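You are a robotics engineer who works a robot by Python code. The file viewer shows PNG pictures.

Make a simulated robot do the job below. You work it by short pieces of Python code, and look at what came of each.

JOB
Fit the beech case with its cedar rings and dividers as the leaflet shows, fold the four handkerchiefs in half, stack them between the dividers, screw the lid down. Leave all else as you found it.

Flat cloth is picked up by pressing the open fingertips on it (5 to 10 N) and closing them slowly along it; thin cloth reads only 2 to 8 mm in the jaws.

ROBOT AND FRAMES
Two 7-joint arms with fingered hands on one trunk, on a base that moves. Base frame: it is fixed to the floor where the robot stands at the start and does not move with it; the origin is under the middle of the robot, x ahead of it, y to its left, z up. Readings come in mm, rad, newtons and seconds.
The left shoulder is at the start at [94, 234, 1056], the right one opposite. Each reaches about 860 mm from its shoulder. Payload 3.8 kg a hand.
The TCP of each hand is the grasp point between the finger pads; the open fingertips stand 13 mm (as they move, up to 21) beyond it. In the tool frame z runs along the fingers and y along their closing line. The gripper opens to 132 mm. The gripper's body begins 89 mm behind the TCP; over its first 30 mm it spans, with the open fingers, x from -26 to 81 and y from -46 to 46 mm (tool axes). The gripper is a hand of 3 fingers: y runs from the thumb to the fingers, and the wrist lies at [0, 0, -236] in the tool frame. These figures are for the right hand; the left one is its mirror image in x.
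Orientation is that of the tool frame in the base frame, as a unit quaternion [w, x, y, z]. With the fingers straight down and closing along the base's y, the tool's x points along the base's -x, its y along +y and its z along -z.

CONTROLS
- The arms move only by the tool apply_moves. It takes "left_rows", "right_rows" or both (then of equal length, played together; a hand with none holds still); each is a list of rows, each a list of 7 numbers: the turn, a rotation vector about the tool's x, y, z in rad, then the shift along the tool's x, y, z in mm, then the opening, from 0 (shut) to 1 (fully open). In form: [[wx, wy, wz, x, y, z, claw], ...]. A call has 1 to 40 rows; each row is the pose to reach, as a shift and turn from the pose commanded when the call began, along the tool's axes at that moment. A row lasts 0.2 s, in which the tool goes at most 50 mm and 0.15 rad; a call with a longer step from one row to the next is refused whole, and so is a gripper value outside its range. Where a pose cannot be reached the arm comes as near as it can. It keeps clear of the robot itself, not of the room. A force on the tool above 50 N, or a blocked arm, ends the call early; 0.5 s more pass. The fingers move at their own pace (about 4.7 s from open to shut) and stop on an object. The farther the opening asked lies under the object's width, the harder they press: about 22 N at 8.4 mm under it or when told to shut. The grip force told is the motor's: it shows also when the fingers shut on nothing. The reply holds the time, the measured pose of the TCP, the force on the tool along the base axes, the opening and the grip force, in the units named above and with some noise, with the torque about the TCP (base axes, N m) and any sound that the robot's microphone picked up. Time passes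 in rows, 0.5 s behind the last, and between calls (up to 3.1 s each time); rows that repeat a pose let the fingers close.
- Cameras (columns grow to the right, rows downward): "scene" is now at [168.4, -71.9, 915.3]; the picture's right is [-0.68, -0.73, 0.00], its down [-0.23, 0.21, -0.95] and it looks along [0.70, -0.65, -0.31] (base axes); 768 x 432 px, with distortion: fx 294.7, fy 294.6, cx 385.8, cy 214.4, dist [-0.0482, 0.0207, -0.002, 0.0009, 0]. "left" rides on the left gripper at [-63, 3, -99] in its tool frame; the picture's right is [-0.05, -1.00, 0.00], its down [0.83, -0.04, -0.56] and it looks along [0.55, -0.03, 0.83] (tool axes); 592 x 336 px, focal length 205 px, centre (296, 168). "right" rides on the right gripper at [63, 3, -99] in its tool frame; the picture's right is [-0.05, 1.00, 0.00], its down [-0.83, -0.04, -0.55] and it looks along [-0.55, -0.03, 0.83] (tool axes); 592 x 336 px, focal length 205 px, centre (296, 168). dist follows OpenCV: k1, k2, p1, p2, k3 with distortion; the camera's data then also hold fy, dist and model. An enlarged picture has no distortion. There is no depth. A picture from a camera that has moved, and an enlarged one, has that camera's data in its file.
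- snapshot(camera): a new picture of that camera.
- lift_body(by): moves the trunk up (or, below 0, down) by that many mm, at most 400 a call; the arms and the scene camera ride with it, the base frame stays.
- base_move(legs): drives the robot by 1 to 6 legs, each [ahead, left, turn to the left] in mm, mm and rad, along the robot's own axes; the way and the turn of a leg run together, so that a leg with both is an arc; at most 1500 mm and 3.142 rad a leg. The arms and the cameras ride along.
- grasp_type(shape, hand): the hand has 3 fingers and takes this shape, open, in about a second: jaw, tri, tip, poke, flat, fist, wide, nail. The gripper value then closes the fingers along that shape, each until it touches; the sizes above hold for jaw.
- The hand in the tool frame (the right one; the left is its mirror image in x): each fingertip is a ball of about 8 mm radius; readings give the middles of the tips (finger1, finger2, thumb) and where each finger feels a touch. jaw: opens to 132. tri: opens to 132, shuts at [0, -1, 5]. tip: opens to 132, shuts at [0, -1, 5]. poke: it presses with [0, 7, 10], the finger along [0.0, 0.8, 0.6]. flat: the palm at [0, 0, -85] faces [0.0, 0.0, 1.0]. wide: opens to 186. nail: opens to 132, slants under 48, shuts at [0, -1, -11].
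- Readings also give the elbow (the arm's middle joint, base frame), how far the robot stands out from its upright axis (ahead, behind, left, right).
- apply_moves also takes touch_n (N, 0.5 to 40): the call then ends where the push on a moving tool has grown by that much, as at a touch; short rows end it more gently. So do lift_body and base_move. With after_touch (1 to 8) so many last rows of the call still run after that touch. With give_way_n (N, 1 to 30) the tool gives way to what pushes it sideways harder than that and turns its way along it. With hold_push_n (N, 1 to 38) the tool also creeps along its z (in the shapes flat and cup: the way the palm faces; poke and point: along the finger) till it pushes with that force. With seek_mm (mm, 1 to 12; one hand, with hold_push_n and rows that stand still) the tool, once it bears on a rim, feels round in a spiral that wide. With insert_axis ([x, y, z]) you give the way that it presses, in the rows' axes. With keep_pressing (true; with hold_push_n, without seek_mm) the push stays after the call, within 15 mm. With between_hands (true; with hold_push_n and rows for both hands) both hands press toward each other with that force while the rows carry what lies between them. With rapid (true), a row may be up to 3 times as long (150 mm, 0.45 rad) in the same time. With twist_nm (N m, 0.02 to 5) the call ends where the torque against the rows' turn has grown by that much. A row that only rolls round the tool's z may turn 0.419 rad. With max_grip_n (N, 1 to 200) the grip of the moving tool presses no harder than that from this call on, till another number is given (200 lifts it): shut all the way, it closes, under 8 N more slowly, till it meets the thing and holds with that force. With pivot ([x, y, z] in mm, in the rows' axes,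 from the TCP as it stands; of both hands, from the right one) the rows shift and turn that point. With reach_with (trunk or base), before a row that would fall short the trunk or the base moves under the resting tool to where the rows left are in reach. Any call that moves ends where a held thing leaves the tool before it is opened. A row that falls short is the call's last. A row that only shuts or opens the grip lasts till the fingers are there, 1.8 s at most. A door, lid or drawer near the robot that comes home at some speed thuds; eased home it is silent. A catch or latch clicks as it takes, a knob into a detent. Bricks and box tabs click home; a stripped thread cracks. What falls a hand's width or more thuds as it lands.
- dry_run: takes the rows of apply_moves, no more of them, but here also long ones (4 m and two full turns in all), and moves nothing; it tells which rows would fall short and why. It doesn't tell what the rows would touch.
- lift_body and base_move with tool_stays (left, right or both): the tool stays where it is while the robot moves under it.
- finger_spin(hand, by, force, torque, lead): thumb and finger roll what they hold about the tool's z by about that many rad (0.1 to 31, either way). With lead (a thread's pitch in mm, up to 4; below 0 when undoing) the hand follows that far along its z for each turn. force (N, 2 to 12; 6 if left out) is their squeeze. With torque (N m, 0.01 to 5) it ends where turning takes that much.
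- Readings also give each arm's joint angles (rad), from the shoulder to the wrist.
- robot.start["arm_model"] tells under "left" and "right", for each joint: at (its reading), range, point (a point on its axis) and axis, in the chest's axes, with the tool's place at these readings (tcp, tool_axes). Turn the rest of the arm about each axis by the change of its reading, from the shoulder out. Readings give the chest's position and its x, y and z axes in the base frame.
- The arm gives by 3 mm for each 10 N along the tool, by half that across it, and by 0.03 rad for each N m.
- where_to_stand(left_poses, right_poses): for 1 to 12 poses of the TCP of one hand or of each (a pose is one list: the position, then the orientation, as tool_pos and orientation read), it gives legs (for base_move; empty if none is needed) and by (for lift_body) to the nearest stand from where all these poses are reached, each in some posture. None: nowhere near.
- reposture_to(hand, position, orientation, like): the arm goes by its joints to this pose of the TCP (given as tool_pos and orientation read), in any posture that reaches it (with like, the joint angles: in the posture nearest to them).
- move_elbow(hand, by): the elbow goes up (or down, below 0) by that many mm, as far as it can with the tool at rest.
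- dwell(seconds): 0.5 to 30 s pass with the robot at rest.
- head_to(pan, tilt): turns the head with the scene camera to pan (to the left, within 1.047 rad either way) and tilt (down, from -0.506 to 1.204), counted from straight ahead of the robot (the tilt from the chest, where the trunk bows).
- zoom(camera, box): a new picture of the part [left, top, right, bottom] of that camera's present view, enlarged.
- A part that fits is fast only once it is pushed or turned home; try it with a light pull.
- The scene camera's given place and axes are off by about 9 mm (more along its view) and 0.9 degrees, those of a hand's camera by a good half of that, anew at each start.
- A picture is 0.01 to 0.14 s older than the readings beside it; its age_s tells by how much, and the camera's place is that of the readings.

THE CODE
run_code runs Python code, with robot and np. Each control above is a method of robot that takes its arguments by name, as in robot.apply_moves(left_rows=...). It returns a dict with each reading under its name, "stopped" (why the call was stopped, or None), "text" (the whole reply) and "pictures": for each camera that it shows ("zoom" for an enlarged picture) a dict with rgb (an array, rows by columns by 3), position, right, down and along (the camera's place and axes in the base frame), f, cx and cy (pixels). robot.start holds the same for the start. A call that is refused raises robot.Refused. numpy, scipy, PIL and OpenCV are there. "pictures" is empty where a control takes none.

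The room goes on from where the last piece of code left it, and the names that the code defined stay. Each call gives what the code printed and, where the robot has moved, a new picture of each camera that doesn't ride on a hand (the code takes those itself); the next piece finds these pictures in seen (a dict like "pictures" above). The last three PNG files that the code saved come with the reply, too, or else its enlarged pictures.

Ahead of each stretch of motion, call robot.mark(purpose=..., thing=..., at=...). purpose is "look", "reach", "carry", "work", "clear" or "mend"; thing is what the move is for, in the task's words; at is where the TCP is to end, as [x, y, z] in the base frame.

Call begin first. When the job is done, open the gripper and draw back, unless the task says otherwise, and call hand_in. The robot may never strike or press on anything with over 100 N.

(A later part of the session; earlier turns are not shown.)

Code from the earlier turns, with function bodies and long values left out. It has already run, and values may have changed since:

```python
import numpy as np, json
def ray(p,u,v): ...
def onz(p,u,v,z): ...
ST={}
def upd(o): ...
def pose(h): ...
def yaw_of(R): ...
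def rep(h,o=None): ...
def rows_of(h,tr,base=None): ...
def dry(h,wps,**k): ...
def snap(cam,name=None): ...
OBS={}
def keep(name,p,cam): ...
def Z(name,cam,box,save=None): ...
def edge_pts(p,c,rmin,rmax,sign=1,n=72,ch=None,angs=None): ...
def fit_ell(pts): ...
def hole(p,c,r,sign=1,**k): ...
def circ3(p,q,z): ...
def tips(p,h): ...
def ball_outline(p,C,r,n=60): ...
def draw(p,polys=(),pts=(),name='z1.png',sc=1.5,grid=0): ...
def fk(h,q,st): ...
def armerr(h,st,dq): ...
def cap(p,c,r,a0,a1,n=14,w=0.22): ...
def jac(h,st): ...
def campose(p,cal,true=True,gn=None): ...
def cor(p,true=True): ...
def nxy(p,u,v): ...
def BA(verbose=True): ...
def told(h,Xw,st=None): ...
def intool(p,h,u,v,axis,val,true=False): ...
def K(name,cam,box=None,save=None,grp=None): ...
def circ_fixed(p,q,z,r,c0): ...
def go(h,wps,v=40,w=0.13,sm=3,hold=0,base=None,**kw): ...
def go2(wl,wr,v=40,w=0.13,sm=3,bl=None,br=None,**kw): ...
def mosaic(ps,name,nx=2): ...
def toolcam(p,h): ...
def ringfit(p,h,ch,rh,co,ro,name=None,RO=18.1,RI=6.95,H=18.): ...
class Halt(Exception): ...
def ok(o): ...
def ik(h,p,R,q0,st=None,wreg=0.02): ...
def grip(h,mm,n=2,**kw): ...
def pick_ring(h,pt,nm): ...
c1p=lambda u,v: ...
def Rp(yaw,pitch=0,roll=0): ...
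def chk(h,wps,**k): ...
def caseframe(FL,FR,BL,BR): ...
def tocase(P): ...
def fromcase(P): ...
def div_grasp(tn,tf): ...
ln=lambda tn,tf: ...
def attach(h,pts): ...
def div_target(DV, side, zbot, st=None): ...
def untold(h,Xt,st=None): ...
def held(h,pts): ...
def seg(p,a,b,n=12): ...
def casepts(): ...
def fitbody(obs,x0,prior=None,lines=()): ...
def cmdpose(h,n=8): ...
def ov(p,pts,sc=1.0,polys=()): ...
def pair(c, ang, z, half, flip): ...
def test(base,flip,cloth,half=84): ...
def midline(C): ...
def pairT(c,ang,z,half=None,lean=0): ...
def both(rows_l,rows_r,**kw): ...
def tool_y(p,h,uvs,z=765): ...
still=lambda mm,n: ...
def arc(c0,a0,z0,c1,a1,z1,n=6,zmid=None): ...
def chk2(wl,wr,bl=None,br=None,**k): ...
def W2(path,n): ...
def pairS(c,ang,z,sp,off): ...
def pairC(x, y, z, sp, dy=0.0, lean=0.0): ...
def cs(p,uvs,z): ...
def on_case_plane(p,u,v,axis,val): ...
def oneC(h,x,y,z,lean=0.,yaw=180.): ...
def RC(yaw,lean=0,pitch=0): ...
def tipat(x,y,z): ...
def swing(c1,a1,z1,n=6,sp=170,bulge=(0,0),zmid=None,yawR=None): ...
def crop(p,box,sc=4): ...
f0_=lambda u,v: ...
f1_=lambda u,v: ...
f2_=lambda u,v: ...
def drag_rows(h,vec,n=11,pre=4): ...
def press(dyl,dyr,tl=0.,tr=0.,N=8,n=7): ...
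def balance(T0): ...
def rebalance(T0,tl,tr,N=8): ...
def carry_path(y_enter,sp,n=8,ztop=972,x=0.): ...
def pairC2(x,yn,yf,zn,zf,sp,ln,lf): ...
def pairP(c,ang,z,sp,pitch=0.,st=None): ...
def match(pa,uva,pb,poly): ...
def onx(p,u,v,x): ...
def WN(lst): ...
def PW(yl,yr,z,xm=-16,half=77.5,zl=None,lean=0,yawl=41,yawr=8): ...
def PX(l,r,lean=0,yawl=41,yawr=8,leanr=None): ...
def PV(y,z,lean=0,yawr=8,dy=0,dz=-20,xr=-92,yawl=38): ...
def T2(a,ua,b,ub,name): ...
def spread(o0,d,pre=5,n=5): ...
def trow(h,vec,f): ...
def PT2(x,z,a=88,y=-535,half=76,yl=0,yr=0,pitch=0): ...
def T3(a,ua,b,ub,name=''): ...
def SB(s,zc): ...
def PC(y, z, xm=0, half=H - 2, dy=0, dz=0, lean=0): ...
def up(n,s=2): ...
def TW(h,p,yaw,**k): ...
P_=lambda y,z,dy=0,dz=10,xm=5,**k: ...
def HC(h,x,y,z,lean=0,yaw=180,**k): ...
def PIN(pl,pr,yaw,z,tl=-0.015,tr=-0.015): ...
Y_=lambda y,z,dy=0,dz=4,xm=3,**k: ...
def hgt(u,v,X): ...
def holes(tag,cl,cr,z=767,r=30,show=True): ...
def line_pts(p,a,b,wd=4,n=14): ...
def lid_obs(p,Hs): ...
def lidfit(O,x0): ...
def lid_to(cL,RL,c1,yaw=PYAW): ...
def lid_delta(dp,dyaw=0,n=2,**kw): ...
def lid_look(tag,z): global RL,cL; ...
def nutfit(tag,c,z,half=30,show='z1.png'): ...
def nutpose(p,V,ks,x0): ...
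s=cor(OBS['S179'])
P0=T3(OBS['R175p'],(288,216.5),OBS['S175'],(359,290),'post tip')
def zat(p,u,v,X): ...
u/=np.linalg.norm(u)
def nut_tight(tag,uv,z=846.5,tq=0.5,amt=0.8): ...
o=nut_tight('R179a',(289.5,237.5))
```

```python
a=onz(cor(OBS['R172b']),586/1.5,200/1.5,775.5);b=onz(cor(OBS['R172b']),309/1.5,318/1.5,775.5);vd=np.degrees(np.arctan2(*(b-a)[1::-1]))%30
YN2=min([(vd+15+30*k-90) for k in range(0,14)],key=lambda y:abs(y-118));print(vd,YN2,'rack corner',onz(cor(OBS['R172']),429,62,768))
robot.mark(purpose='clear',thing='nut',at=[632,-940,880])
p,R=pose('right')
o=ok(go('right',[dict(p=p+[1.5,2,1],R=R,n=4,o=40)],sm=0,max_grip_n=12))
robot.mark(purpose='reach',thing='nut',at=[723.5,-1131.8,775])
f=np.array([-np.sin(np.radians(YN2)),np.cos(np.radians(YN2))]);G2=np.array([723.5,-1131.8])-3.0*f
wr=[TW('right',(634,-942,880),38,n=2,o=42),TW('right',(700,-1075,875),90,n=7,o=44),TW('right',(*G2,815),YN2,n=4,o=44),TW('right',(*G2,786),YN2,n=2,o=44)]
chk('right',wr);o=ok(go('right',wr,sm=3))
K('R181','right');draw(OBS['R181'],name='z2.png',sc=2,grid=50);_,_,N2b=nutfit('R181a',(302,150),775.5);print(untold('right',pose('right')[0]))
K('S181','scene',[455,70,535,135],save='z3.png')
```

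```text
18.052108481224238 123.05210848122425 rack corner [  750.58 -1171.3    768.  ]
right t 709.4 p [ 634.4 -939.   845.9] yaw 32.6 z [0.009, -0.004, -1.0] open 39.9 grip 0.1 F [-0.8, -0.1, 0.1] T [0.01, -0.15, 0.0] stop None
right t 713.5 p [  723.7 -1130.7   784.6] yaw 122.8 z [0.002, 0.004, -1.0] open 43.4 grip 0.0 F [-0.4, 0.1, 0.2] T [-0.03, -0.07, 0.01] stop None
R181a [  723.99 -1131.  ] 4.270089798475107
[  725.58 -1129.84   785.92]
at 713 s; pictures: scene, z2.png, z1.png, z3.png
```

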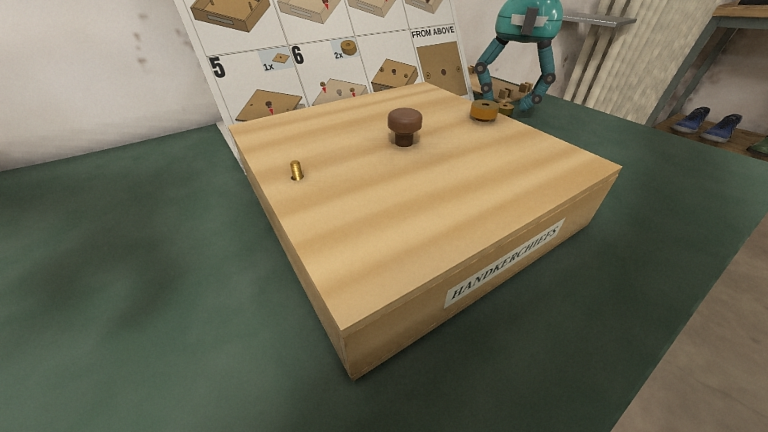

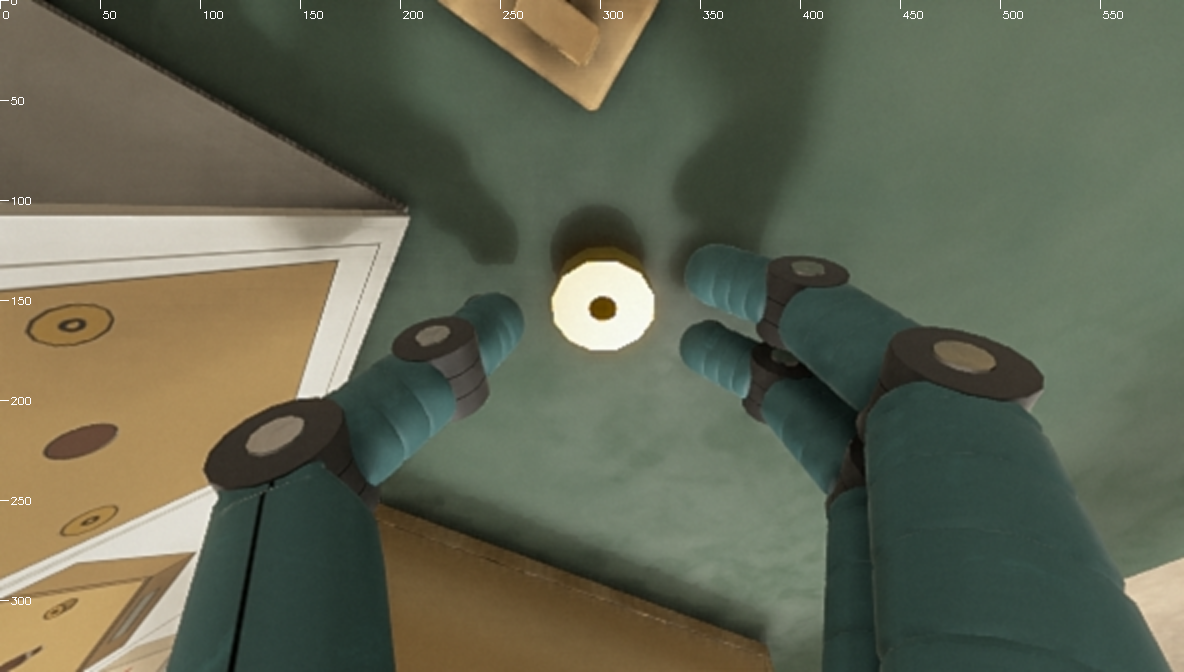

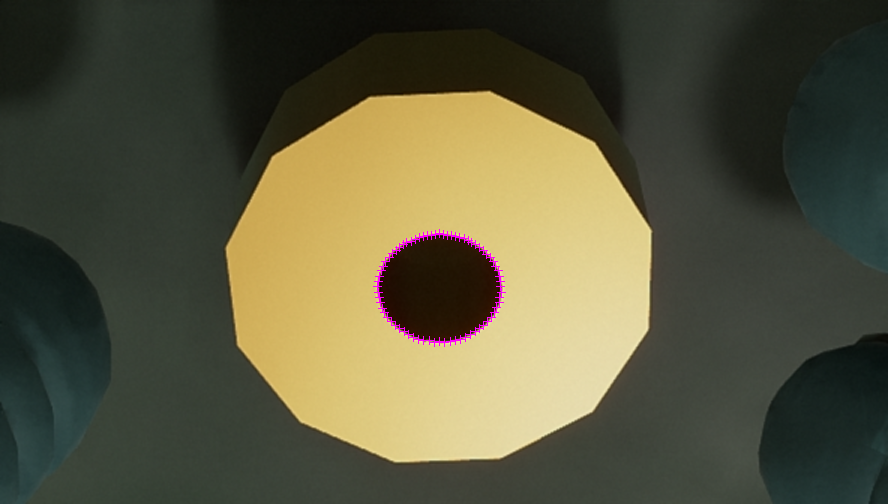

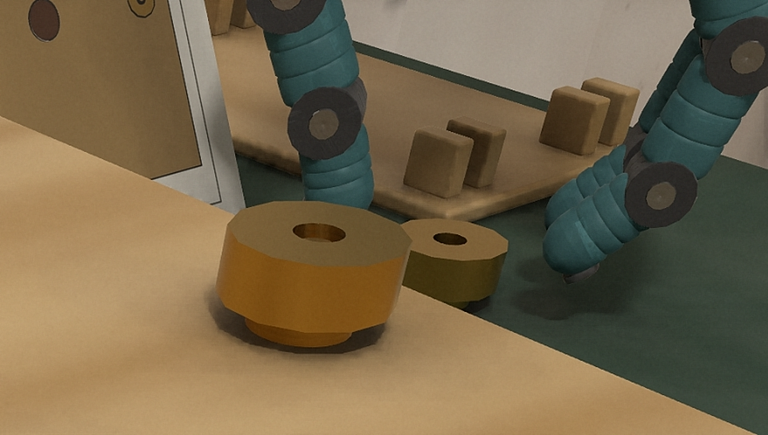

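```python
p,R=pose('right');pt=untold('right',p);tgt=np.array([*(N2b-3.3*f),775.8])
o=ok(go('right',[dict(p=p+tgt-pt,R=R,n=2,o=36)],sm=1))
o=ok(grip('right',0,2,max_grip_n=12));print(ST['right_fingertips'],ST.get('right_touch'))
K('R182','right');pN0,qN0,cN0=nutfit('R182a',(301,160),775.6,show='/tmp/a.png');ptg=untold('right',pose('right')[0]);print(ptg)
robot.mark(purpose='carry',thing='nut',at=[655,-719,900])
G=np.array([652.3,-721])-3.8*f
wr=[TW('right',(ptg[0],ptg[1],800),YN2,n=2),TW('right',(712,-1070,890),YN2,n=3),TW('right',(675,-860,912),YN2,n=6),TW('right',(*G,900),YN2,n=5)]
chk('right',wr);o=ok(go('right',wr,sm=3))
K('R183','right');draw(OBS['R183'],name='z2.png',sc=2,grid=50);K('S183','scene',[230,50,370,200],save='z3.png')
```

```text
right t 714.3 p [  725.  -1129.6   774.5] yaw 122.8 z [0.003, 0.005, -1.0] open 33.2 grip 0.0 F [-0.6, 0.1, 0.3] T [-0.02, -0.11, 0.0] stop None
right t 715.8 p [  724.9 -1129.8   774.5] yaw 122.8 z [0.002, 0.004, -1.0] open 21.0 grip 8.1 F [-0.3, -0.3, 0.2] T [0.05, -0.07, 0.0] stop None
    {'left_mean force': [0.5, -0.37, -0.7], 'right_mean force': [-0.33, -0.05, 0.32], 'right_touch': [[8.8, 13.2, 4.5], [-9.2, 14.3, 4.6], [-2.5, -13.1, 4.1]]}
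[[11.8, 18.0, 5.2], [-12.0, 20.5, 5.4], [-0.2, -19.3, 4.1]] [[8.8, 13.2, 4.5], [-9.2, 14.3, 4.6], [-2.5, -13.1, 4.1]]
R182a [  723.38 -1131.22] 4.228734979738022
[  726.82 -1128.91   775.82]
right t 719.9 p [ 652.9 -719.6  897.8] yaw 123.1 z [0.002, -0.001, -1.0] open 22.0 grip 7.9 F [-0.6, 0.0, -0.5] T [0.02, -0.11, 0.0] stop None
    {'right_touch': [[9.2, 13.1, 5.1], [-8.6, 14.3, 5.3], [-1.5, -13.4, 3.5]]}
at 720 s; pictures: scene, a.png, z2.png, z3.png
```

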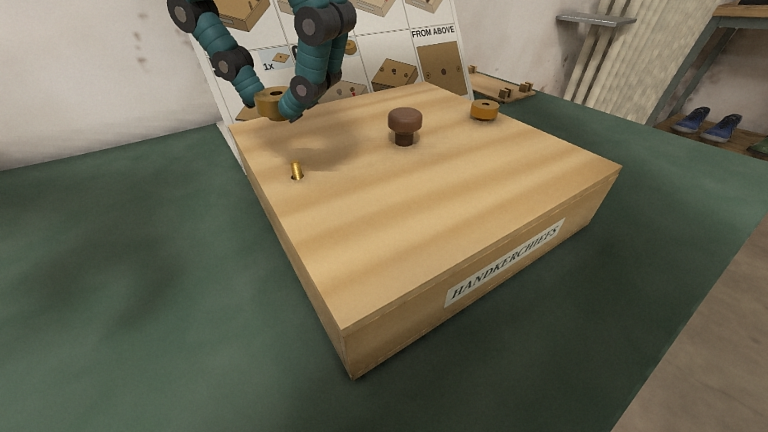

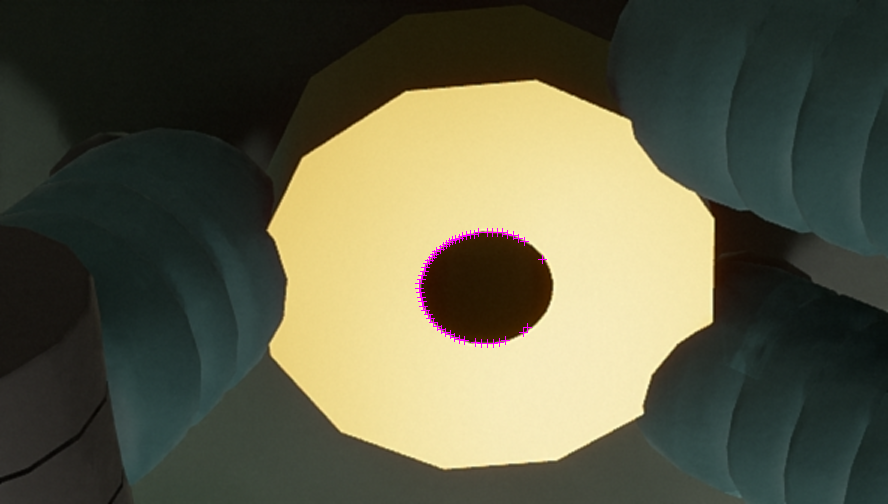

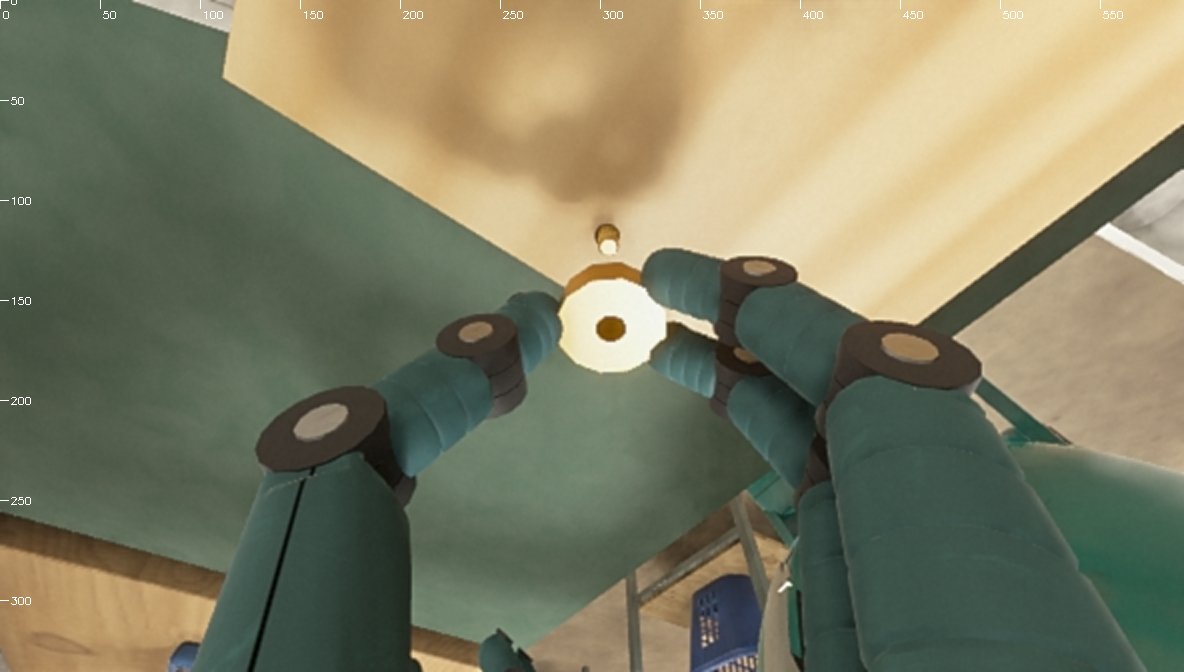

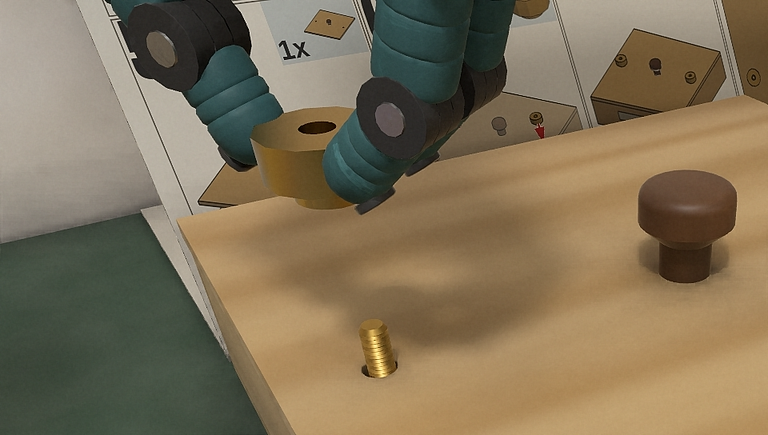

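```python
pt=untold('right',pose('right')[0]);zN=775.6+pt[2]-ptg[2]
pN1,qN1,cN=nutfit('R183a',(304,163),zN,show='/tmp/a.png')
K('R183p','right',[276,100,332,140],grp='R183');draw(OBS['R183p'],name='z2.png',sc=1.5,grid=50)
K('S183a','scene',[240,70,330,190],grp='S183');draw(OBS['S183a'],name='z3.png',sc=1.5,grid=50)
print(fit_ell(qN1)[:2],pt)
```

```text
R183a [ 650.42 -720.59] 4.29662262169293
(array([303.92, 175.3 ]), (75.3111572265625, 88.8349380493164)) [ 654.11 -718.72  899.49]
at 720 s; pictures: a.png, z2.png, z3.png
```

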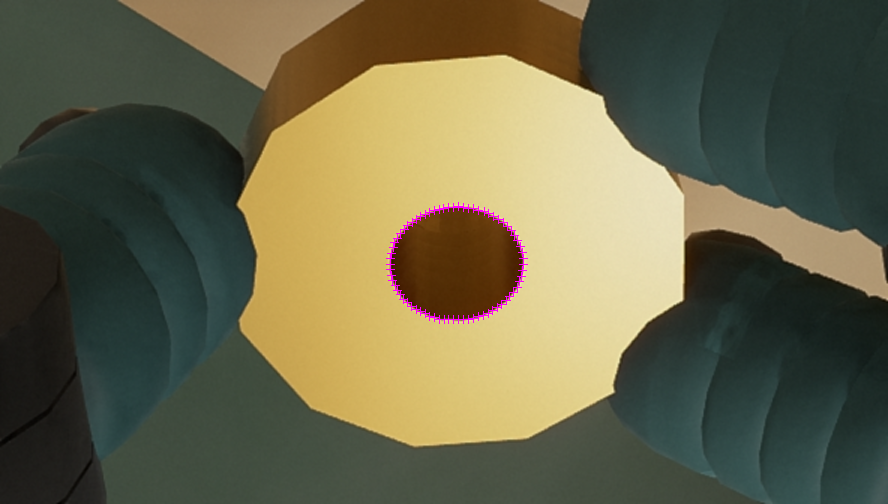

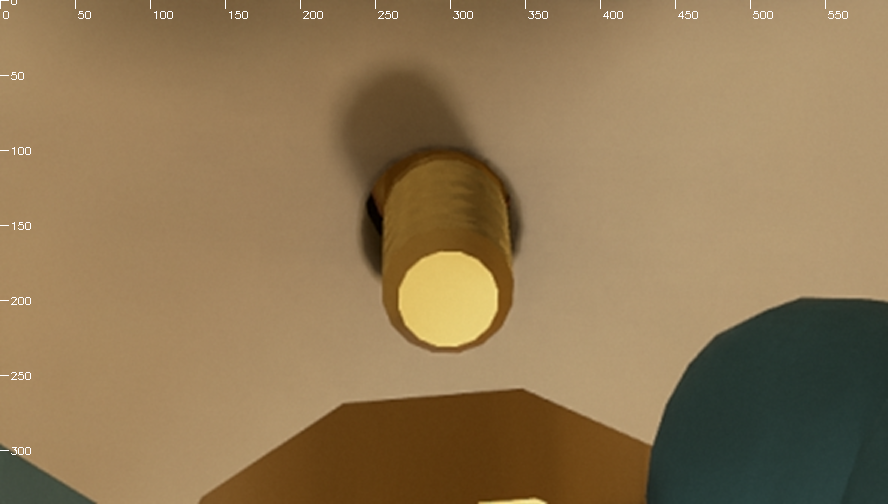

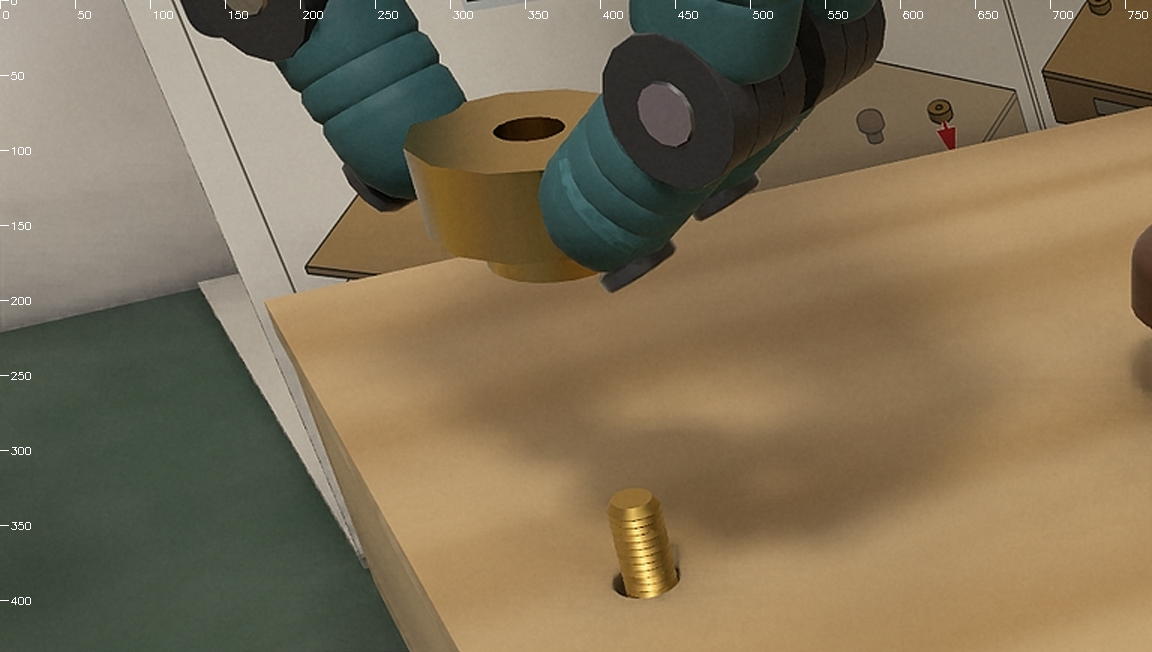

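```python
PT=onz(cor(OBS['R183p']),299,199.5,844.4);print('post',PT,'nut',cN,'d',PT[:2]-cN)
P0=T3(OBS['R183p'],(299,199.5),OBS['S183a'],(421.5,332),'post 2cam');P1=T3(OBS['R183a'],(304.4,175.8),OBS['S183a'],(353,86),'nut 2cam');print(P0-P1)
d=((PT[:2]-cN)+(P0-P1)[:2])/2;dz=(P0-P1)[2]+16+2;print(d,dz)
robot.mark(purpose='carry',thing='nut',at=[654,-720,850])
p,R=pose('right');pN=p.copy()
o=ok(go('right',[dict(p=p+[*d,-20],R=R,n=2),dict(p=p+[*d,dz],R=R,n=2)],sm=2));print(pose('right')[0]-pN)
K('R184','right');K('S184','scene',[255,120,335,190],save='z3.png');_,_,c=nutfit('R184a',(304,163),zN+pose('right')[0][2]-pN[2]);print('nut-post',c-PT[:2])
```

```text
post [ 651.   -722.53  844.4 ] nut [ 650.42 -720.59] d [ 0.58 -1.94]
post 2cam [ 651.82 -721.11  845.26] [1.8, 1.8]
nut 2cam [ 650.94 -718.79  899.26] [1.8, 1.8]
[  0.88  -2.31 -54.01]
[ 0.73 -2.13] -36.006654523424004
right t 721.4 p [ 653.7 -721.6  861.5] yaw 123.1 z [0.0, -0.0, -1.0] open 22.0 grip 8.1 F [-0.3, 0.0, -0.3] T [0.01, -0.05, 0.01] stop None
    {'right_touch': [[9.5, 13.3, 4.7], [-8.6, 13.5, 4.3], [-1.8, -12.7, 3.7]]}
[  0.8  -2.  -36.3]
R184a [ 651.42 -722.72] 4.304219987831866
nut-post [ 0.42 -0.19]
at 721 s; pictures: scene, z3.png, z1.png
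```

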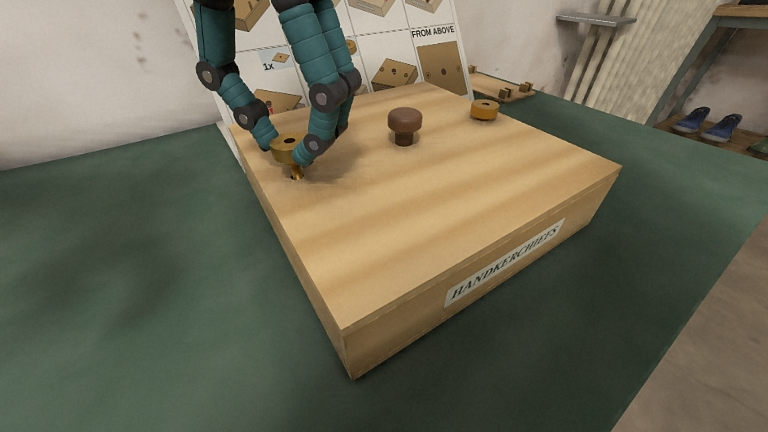

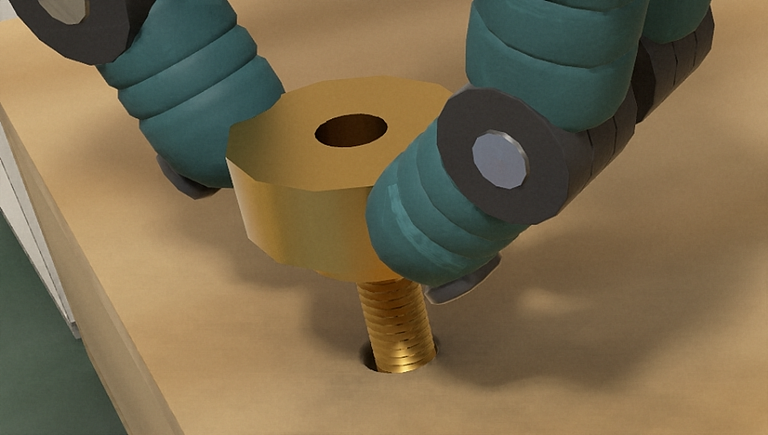

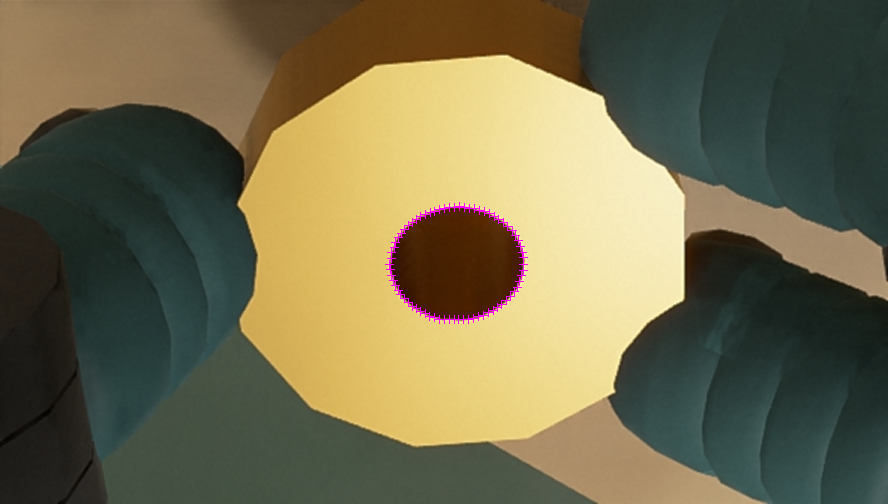

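```python
robot.mark(purpose='work',thing='nut',at=[653.7,-721.6,849])
z0=pose('right')[0][2]
o=upd(robot.apply_moves(right_rows=[[0,0,0,0,0,0,0]]*12,hold_push_n=3));rep('right',o);print(pose('right')[0][2]-z0, ST["right joints allow a turn about the tool's z of"])
K('R185','right');K('S185','scene',[255,120,335,190],save='z3.png');K('R185a','right',[262,133,346,193],grp='R185',save='z1.png');print('nut top z',zN+pose('right')[0][2]-pN[2])
```

```text
right t 724.2 p [ 653.4 -721.9  849.4] yaw 123.1 z [0.0, -0.0, -1.0] open 22.0 grip 8.3 F [-0.9, 0.1, 0.1] T [0.0, -0.07, 0.0] stop None
    {'left_mean force': [0.39, -0.38, -0.52], 'right_mean force': [-0.55, 0.07, -0.37], 'right_touch': [[9.2, 12.1, 4.4], [-9.5, 14.1, 5.0], [-1.2, -12.7, 3.4]]}
-12.100000000000023 [2.094, -3.84]
nut top z 850.867141640518
at 724 s; pictures: scene, z3.png, z1.png
```

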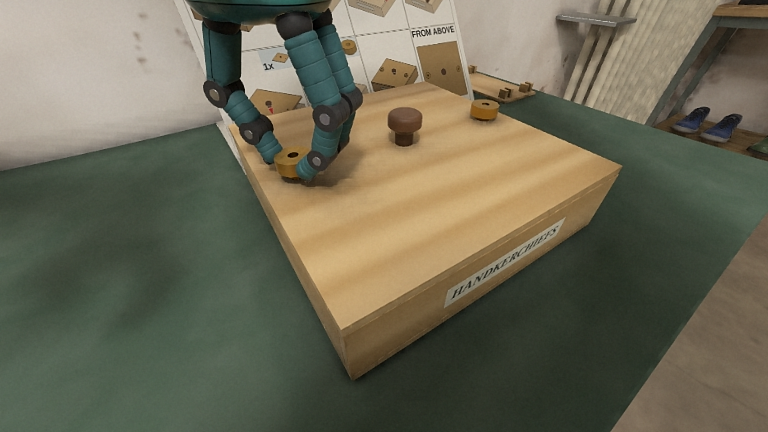

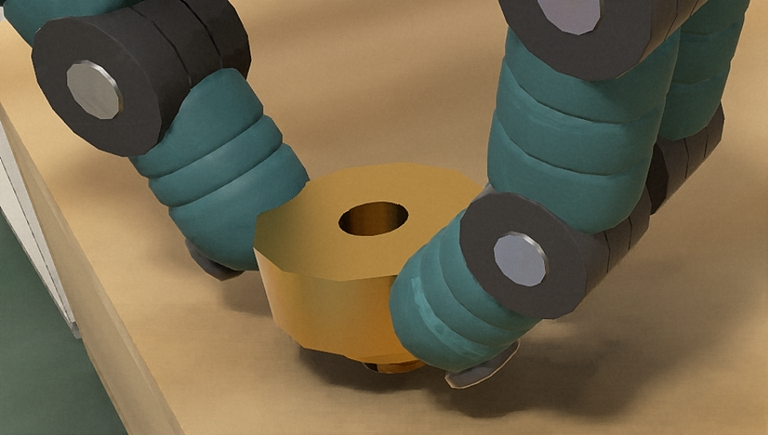

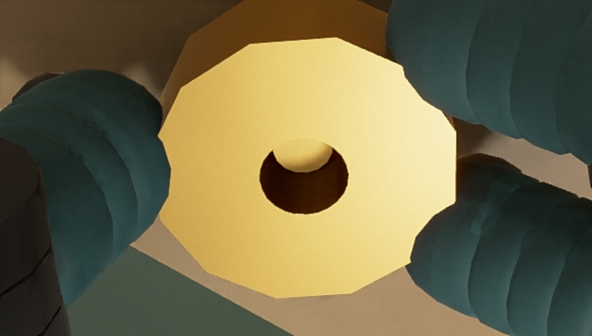

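```python
o=upd(robot.apply_moves(right_rows=[[0,0,0,0,0,0,0]]*2,hold_push_n=3));rep('right',o)
robot.mark(purpose='work',thing='nut',at=[653.4,-721.9,844.5])
o=upd(robot.finger_spin(hand='right',by=31,lead=1.25,torque=0.4));rep('right',o)
K('R186','right');K('S186','scene',[255,120,335,190],save='z3.png');K('R186a','right',[257,130,341,190],grp='R186',save='z1.png');print(untold('right',pose('right')[0]))
```

```text
right t 725.1 p [ 653.3 -721.9  849.1] yaw 123.1 z [-0.001, -0.002, -1.0] open 21.7 grip 11.5 F [-0.7, -0.1, 2.5] T [-0.01, -0.06, 0.0] stop None
    {'left_mean force': [0.36, -0.38, -0.55], 'right_mean force': [-0.79, 0.03, 1.7], 'right_touch': [[9.4, 11.2, 4.6], [-8.6, 13.3, 4.8], [-1.9, -13.6, 3.9]]}
right t 783.5 p [ 651.9 -721.8  843.9] yaw 22.6 z [-0.011, -0.008, -1.0] open 28.7 grip 0.1 F [-0.5, -0.1, 0.4] T [0.03, -0.09, 0.01] stop None
    {'left_mean force': [0.36, -0.45, -0.63], 'right_mean force': [-4.29, -1.77, 0.67], 'fingers rolled': 20.595, 'strokes': 8}
[ 653.3  -720.98  845.55]
at 783 s; pictures: scene, z3.png, z1.png
```

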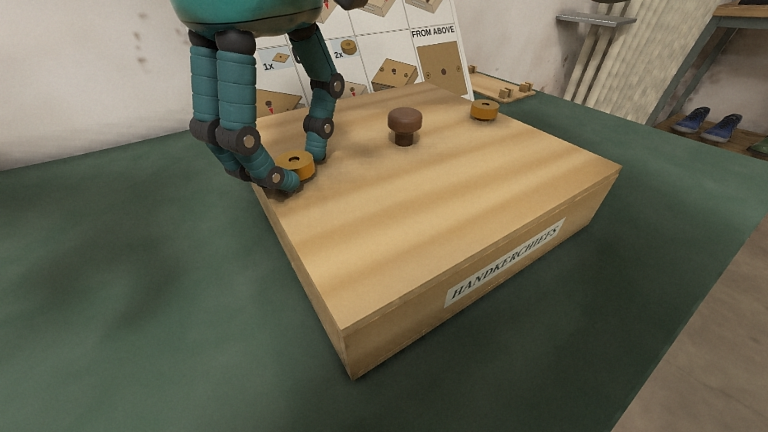

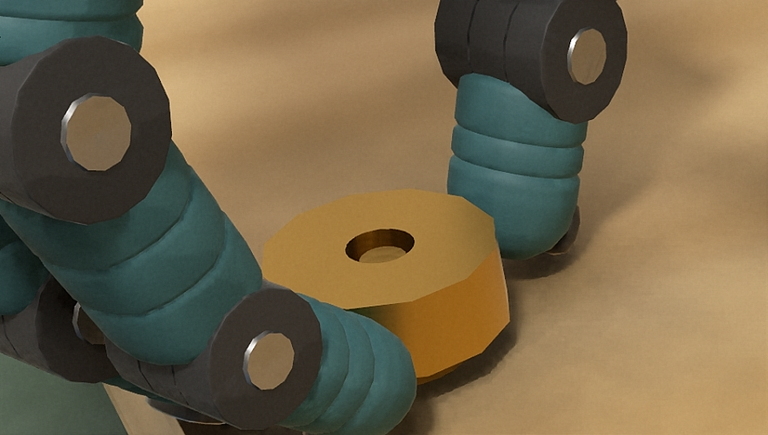

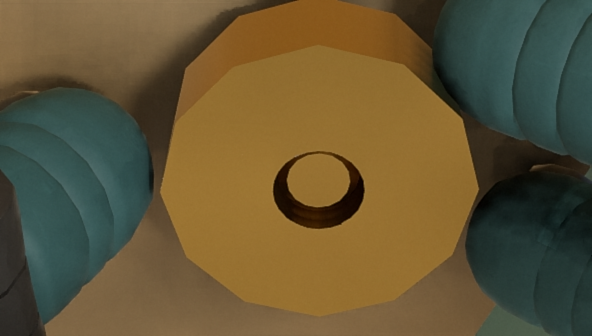

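```python
print([l for l in o['text'].split('\n') if not l.startswith('left')])
print('nut top now',zat(OBS['S186'],380,246,P0),'before',zat(OBS['S185'],373,218,P0),'post tip',zat(OBS['S183a'],421.5,332,P0),'lid hole',zat(OBS['S184'],399,353,P0))
N=onz(cor(OBS['R186a']),319.5,190.5,846.4);p,R=pose('right');print(N,R.T@(N-untold('right',p)))
```

```text
['t: 783.5', 'right_tool_pos: [651.9, -721.8, 843.9]', 'right_orientation: [-0.006, -0.196, 0.981, -0.003]', 'right_wrist_force: [-0.5, -0.1, 0.4]', 'right_mean force: [-4.29, -1.77, 0.67]', 'right_wrist_torque: [0.03, -0.09, 0.01]', 'right_opening: 28.7', 'right_gripper_force: 0.1', 'right_shape: tip', 'right_fingertips: [[12.0, 19.7, 4.5], [-11.6, 24.1, 5.8], [0.3, -24.3, 4.2]]', 'right_joint angles: [1.171, 0.803, -0.768, 2.159, -1.895, 1.925, 2.573]', 'right_elbow: [577.1, -994.3, 988.0]', 'trunk travel left (down, up): [-427.0, 55.0]', 'robot x, y, heading: [267.8, -596.3, -0.0]', 'stands out: [430.0, 280.0, 370.0, 470.0]', 'chest position: [291.6, -595.9, 1130.3]', 'chest axes: [[0.9414, 0.0001, -0.3372], [-0.0002, 1.0, 0.0], [0.3372, 0.0001, 0.9414]]', 'head pan, tilt: [-0.649, 0.702]', 'fingers rolled: 20.595', 'strokes: 8']
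nut top now 847.4147192938915 before 851.453245889226 post tip 845.7169625120438 lid hole 830.954520310804
[ 652.37 -720.31  846.4 ] [ 0.61  0.97 -0.85]
at 783 s; pictures: none, as the robot has not moved
```

```python
robot.mark(purpose='work',thing='nut',at=[652,-721.8,844])
o=upd(robot.finger_spin(hand='right',by=5,lead=1.25,torque=0.4));rep('right',o)
K('R187','right');K('S187','scene',[255,120,335,190],save='z3.png');K('R187a','right',[257,130,341,190],grp='R187',save='z1.png');print(untold('right',pose('right')[0]))
```

```text
right t 835.5 p [ 664.2 -712.5  842.9] yaw -174.4 z [0.008, -0.004, -1.0] open 54.2 grip 0.0 F [-0.7, -0.2, 0.7] T [0.02, -0.12, 0.0] stop it turns too hard, or the strokes slip, at about 0.31 N m
    {'left_mean force': [0.49, -0.22, -0.69], 'right_mean force': [0.29, 0.03, 0.57], 'fingers rolled': 3.962, 'strokes': 6}
[ 665.63 -711.55  844.63]
at 836 s; pictures: scene, z3.png, z1.png
```

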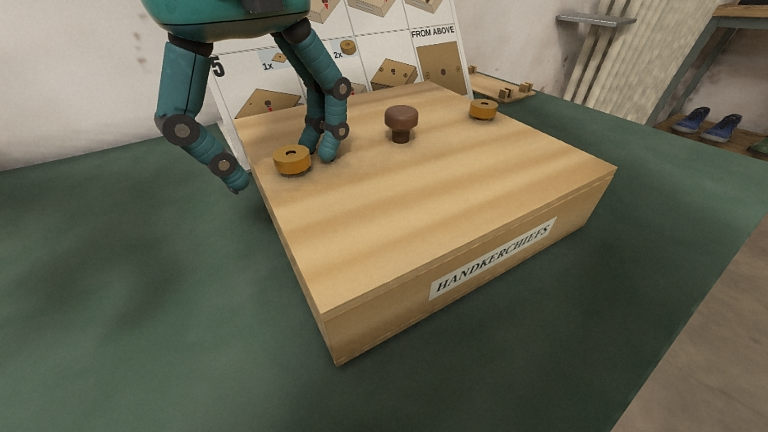

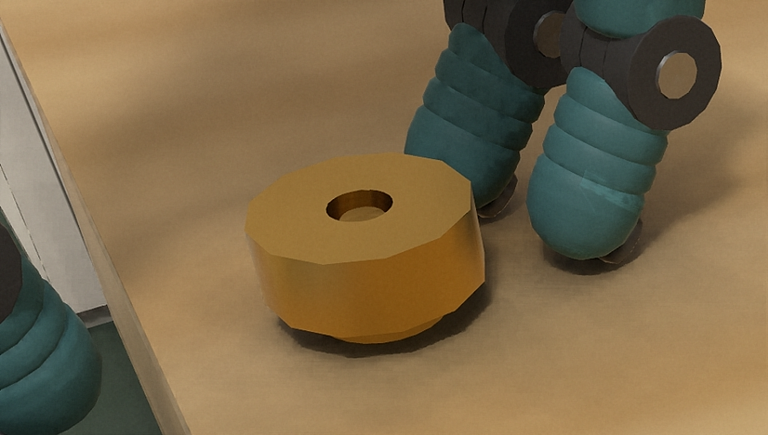

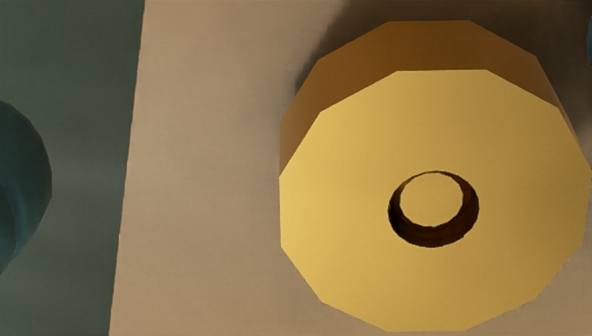

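```python
N=onz(cor(OBS['R187a']),434,209.5,846.4);p,R=pose('right');pt=untold('right',p);off=R.T@(N-pt);print(N,off)
want=np.array([-0.4,3.6,0]);d=R@np.array([off[0]-want[0],off[1]-want[1],0]);d[2]=846.9-pt[2]
robot.mark(purpose='work',thing='nut',at=[float(v) for v in p+d])
o=ok(go('right',[dict(p=p+d,R=R,n=4,o=34)],sm=1))
o=ok(grip('right',0,2,max_grip_n=25));print(ST.get('right_touch'))
K('R188','right');K('S188','scene',[255,120,335,190],save='z3.png');K('R188a','right',[257,130,341,190],grp='R188',save='z1.png')
```

```text
[ 664.36 -725.84  846.4 ] [-2.65 14.11 -1.73]
right t 837.0 p [ 663.4 -722.7  844.7] yaw -174.4 z [0.008, -0.002, -1.0] open 34.6 grip 0.1 F [-0.5, -0.3, 0.4] T [0.06, -0.09, -0.01] stop None
right t 838.7 p [ 663.4 -723.   844.2] yaw -174.5 z [0.006, -0.006, -1.0] open 21.0 grip 18.8 F [-0.4, -0.6, 0.3] T [0.04, -0.07, -0.05] stop None
    {'left_mean force': [0.53, -0.27, -0.66], 'right_mean force': [-0.46, -0.72, 0.63], 'right_touch': [[8.3, 11.7, 5.3], [-8.4, 14.0, 5.5], [-1.0, -12.3, 4.6]]}
[[8.3, 11.7, 5.3], [-8.4, 14.0, 5.5], [-1.0, -12.3, 4.6]]
at 839 s; pictures: scene, z3.png, z1.png
```

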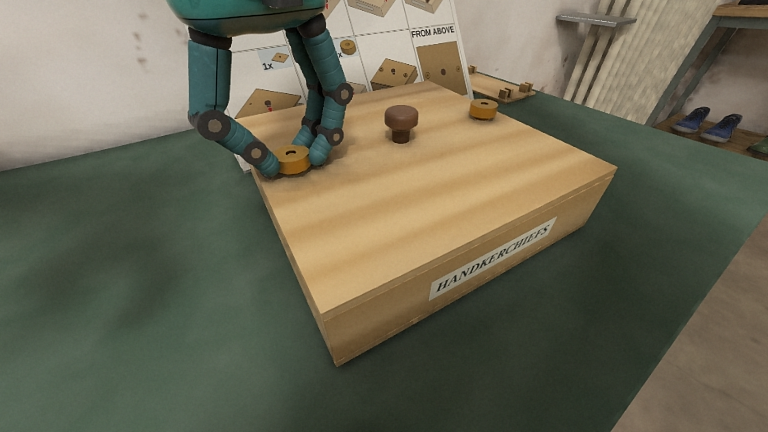

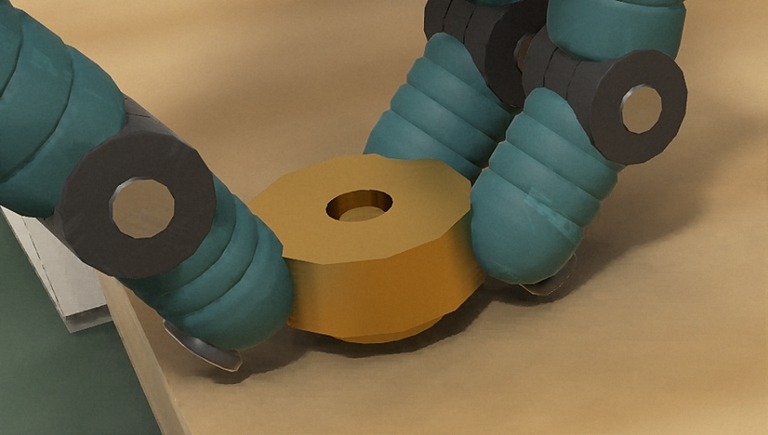

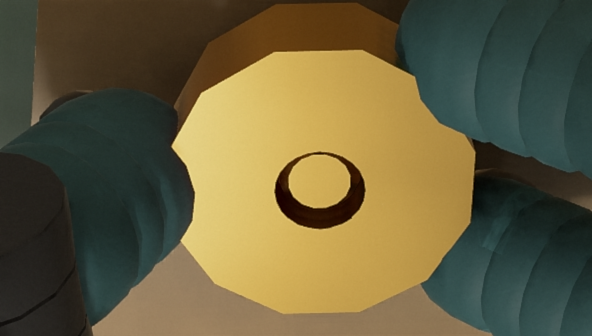

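```python
y0=yaw_of(pose('right')[1])
rows=[[0,0,0.05*(k+1),0,0,0,0] for k in range(5)]
o=upd(robot.apply_moves(right_rows=rows,twist_nm=0.5,pivot=[-0.4,3.6,0]));rep('right',o);print('turned',(y0-yaw_of(pose('right')[1]))%360)
K('R189','right');K('S189','scene',[255,120,335,190]);K('R189a','right',[257,130,341,190],grp='R189');mosaic([OBS['R188a'],OBS['R189a']],'z1.png');mosaic([OBS['S188'],OBS['S189']],'z2.png')
```

```text
right t 840.6 p [ 664.8 -722.8  844.9] yaw 171.6 z [0.01, -0.005, -1.0] open 19.9 grip 21.9 F [3.2, 0.1, -0.5] T [0.05, -0.07, 0.27] stop None
    {'right_touch': [[8.0, 12.1, 5.4], [-7.9, 13.3, 5.0], [0.0, -12.9, 3.0]]}
turned 13.877011403057509
at 841 s; pictures: scene, z1.png, z2.png
```

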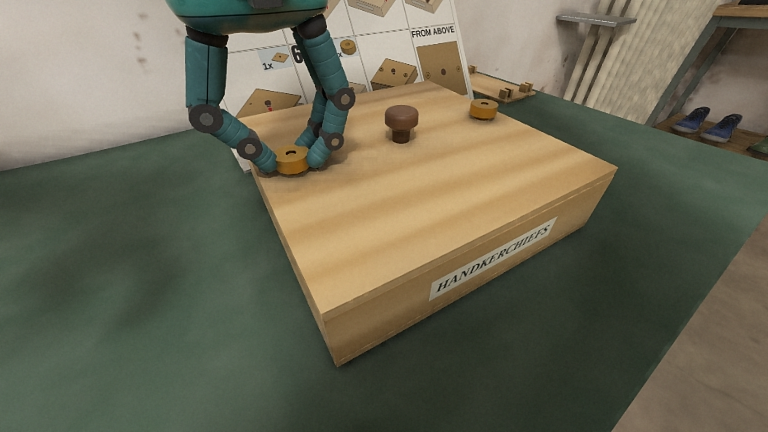

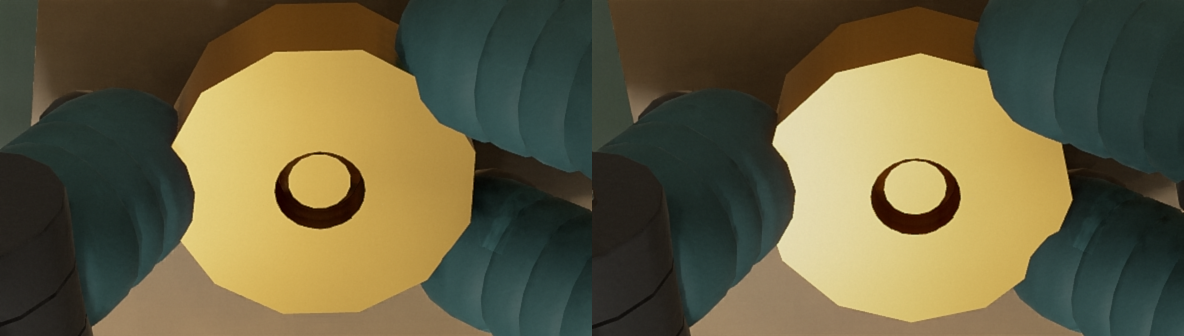

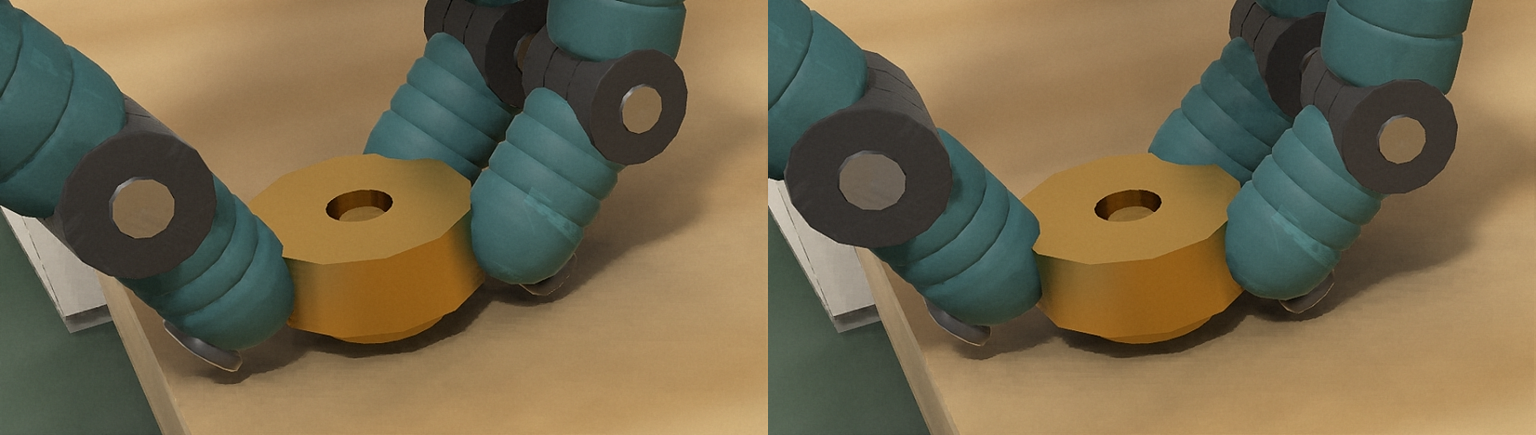

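```python
robot.mark(purpose='clear',thing='nut',at=[590,-900,960])
p,R=pose('right')
o=ok(go('right',[dict(p=p,R=R,n=4,o=42)],sm=0,max_grip_n=200))
wr=[dict(p=p+[0,0,45],R=R,n=2,o=55),TW('right',(640,-790,945),165,n=5,o=90),TW('right',(600,-900,965),160,n=7,o=132)]
wl=[TW('left',(600,-470,945),135,n=14,o=132)]
chk2(wl,wr);o=ok(go2(wl,wr,sm=3))
K('R190','right');K('L190','left');K('S190','scene');mosaic([OBS['R190'],OBS['L190']],'z1.png');K('S190a','scene',[220,70,640,380],save='z2.png')
K('S190l','scene',[255,120,335,190]);K('S190r','scene',[455,80,525,135]);mosaic([OBS['S190l'],OBS['S190r']],'z3.png')
```

```text
right t 843.0 p [ 663.8 -722.8  845.2] yaw 171.1 z [0.01, -0.005, -1.0] open 41.3 grip 0.0 F [-0.4, -0.3, 0.3] T [0.07, -0.09, 0.01] stop None
    {'left_mean force': [0.51, -0.29, -0.62], 'right_mean force': [0.35, -0.4, -0.26]}
left t 846.8 p [ 601.7 -468.2  944.9] yaw 135.2 z [0.003, -0.003, -1.0] open 131.9 grip 0.1 F [0.5, -0.5, -0.7] T [0.05, 0.09, 0.02] stop None
right t 846.8 p [ 600.6 -901.5  963.3] yaw 160.4 z [-0.004, 0.003, -1.0] open 131.9 grip 0.0 F [-0.5, -0.4, 0.7] T [0.06, -0.1, -0.01] stop None
at 847 s; pictures: scene, z1.png, z2.png, z3.png
```

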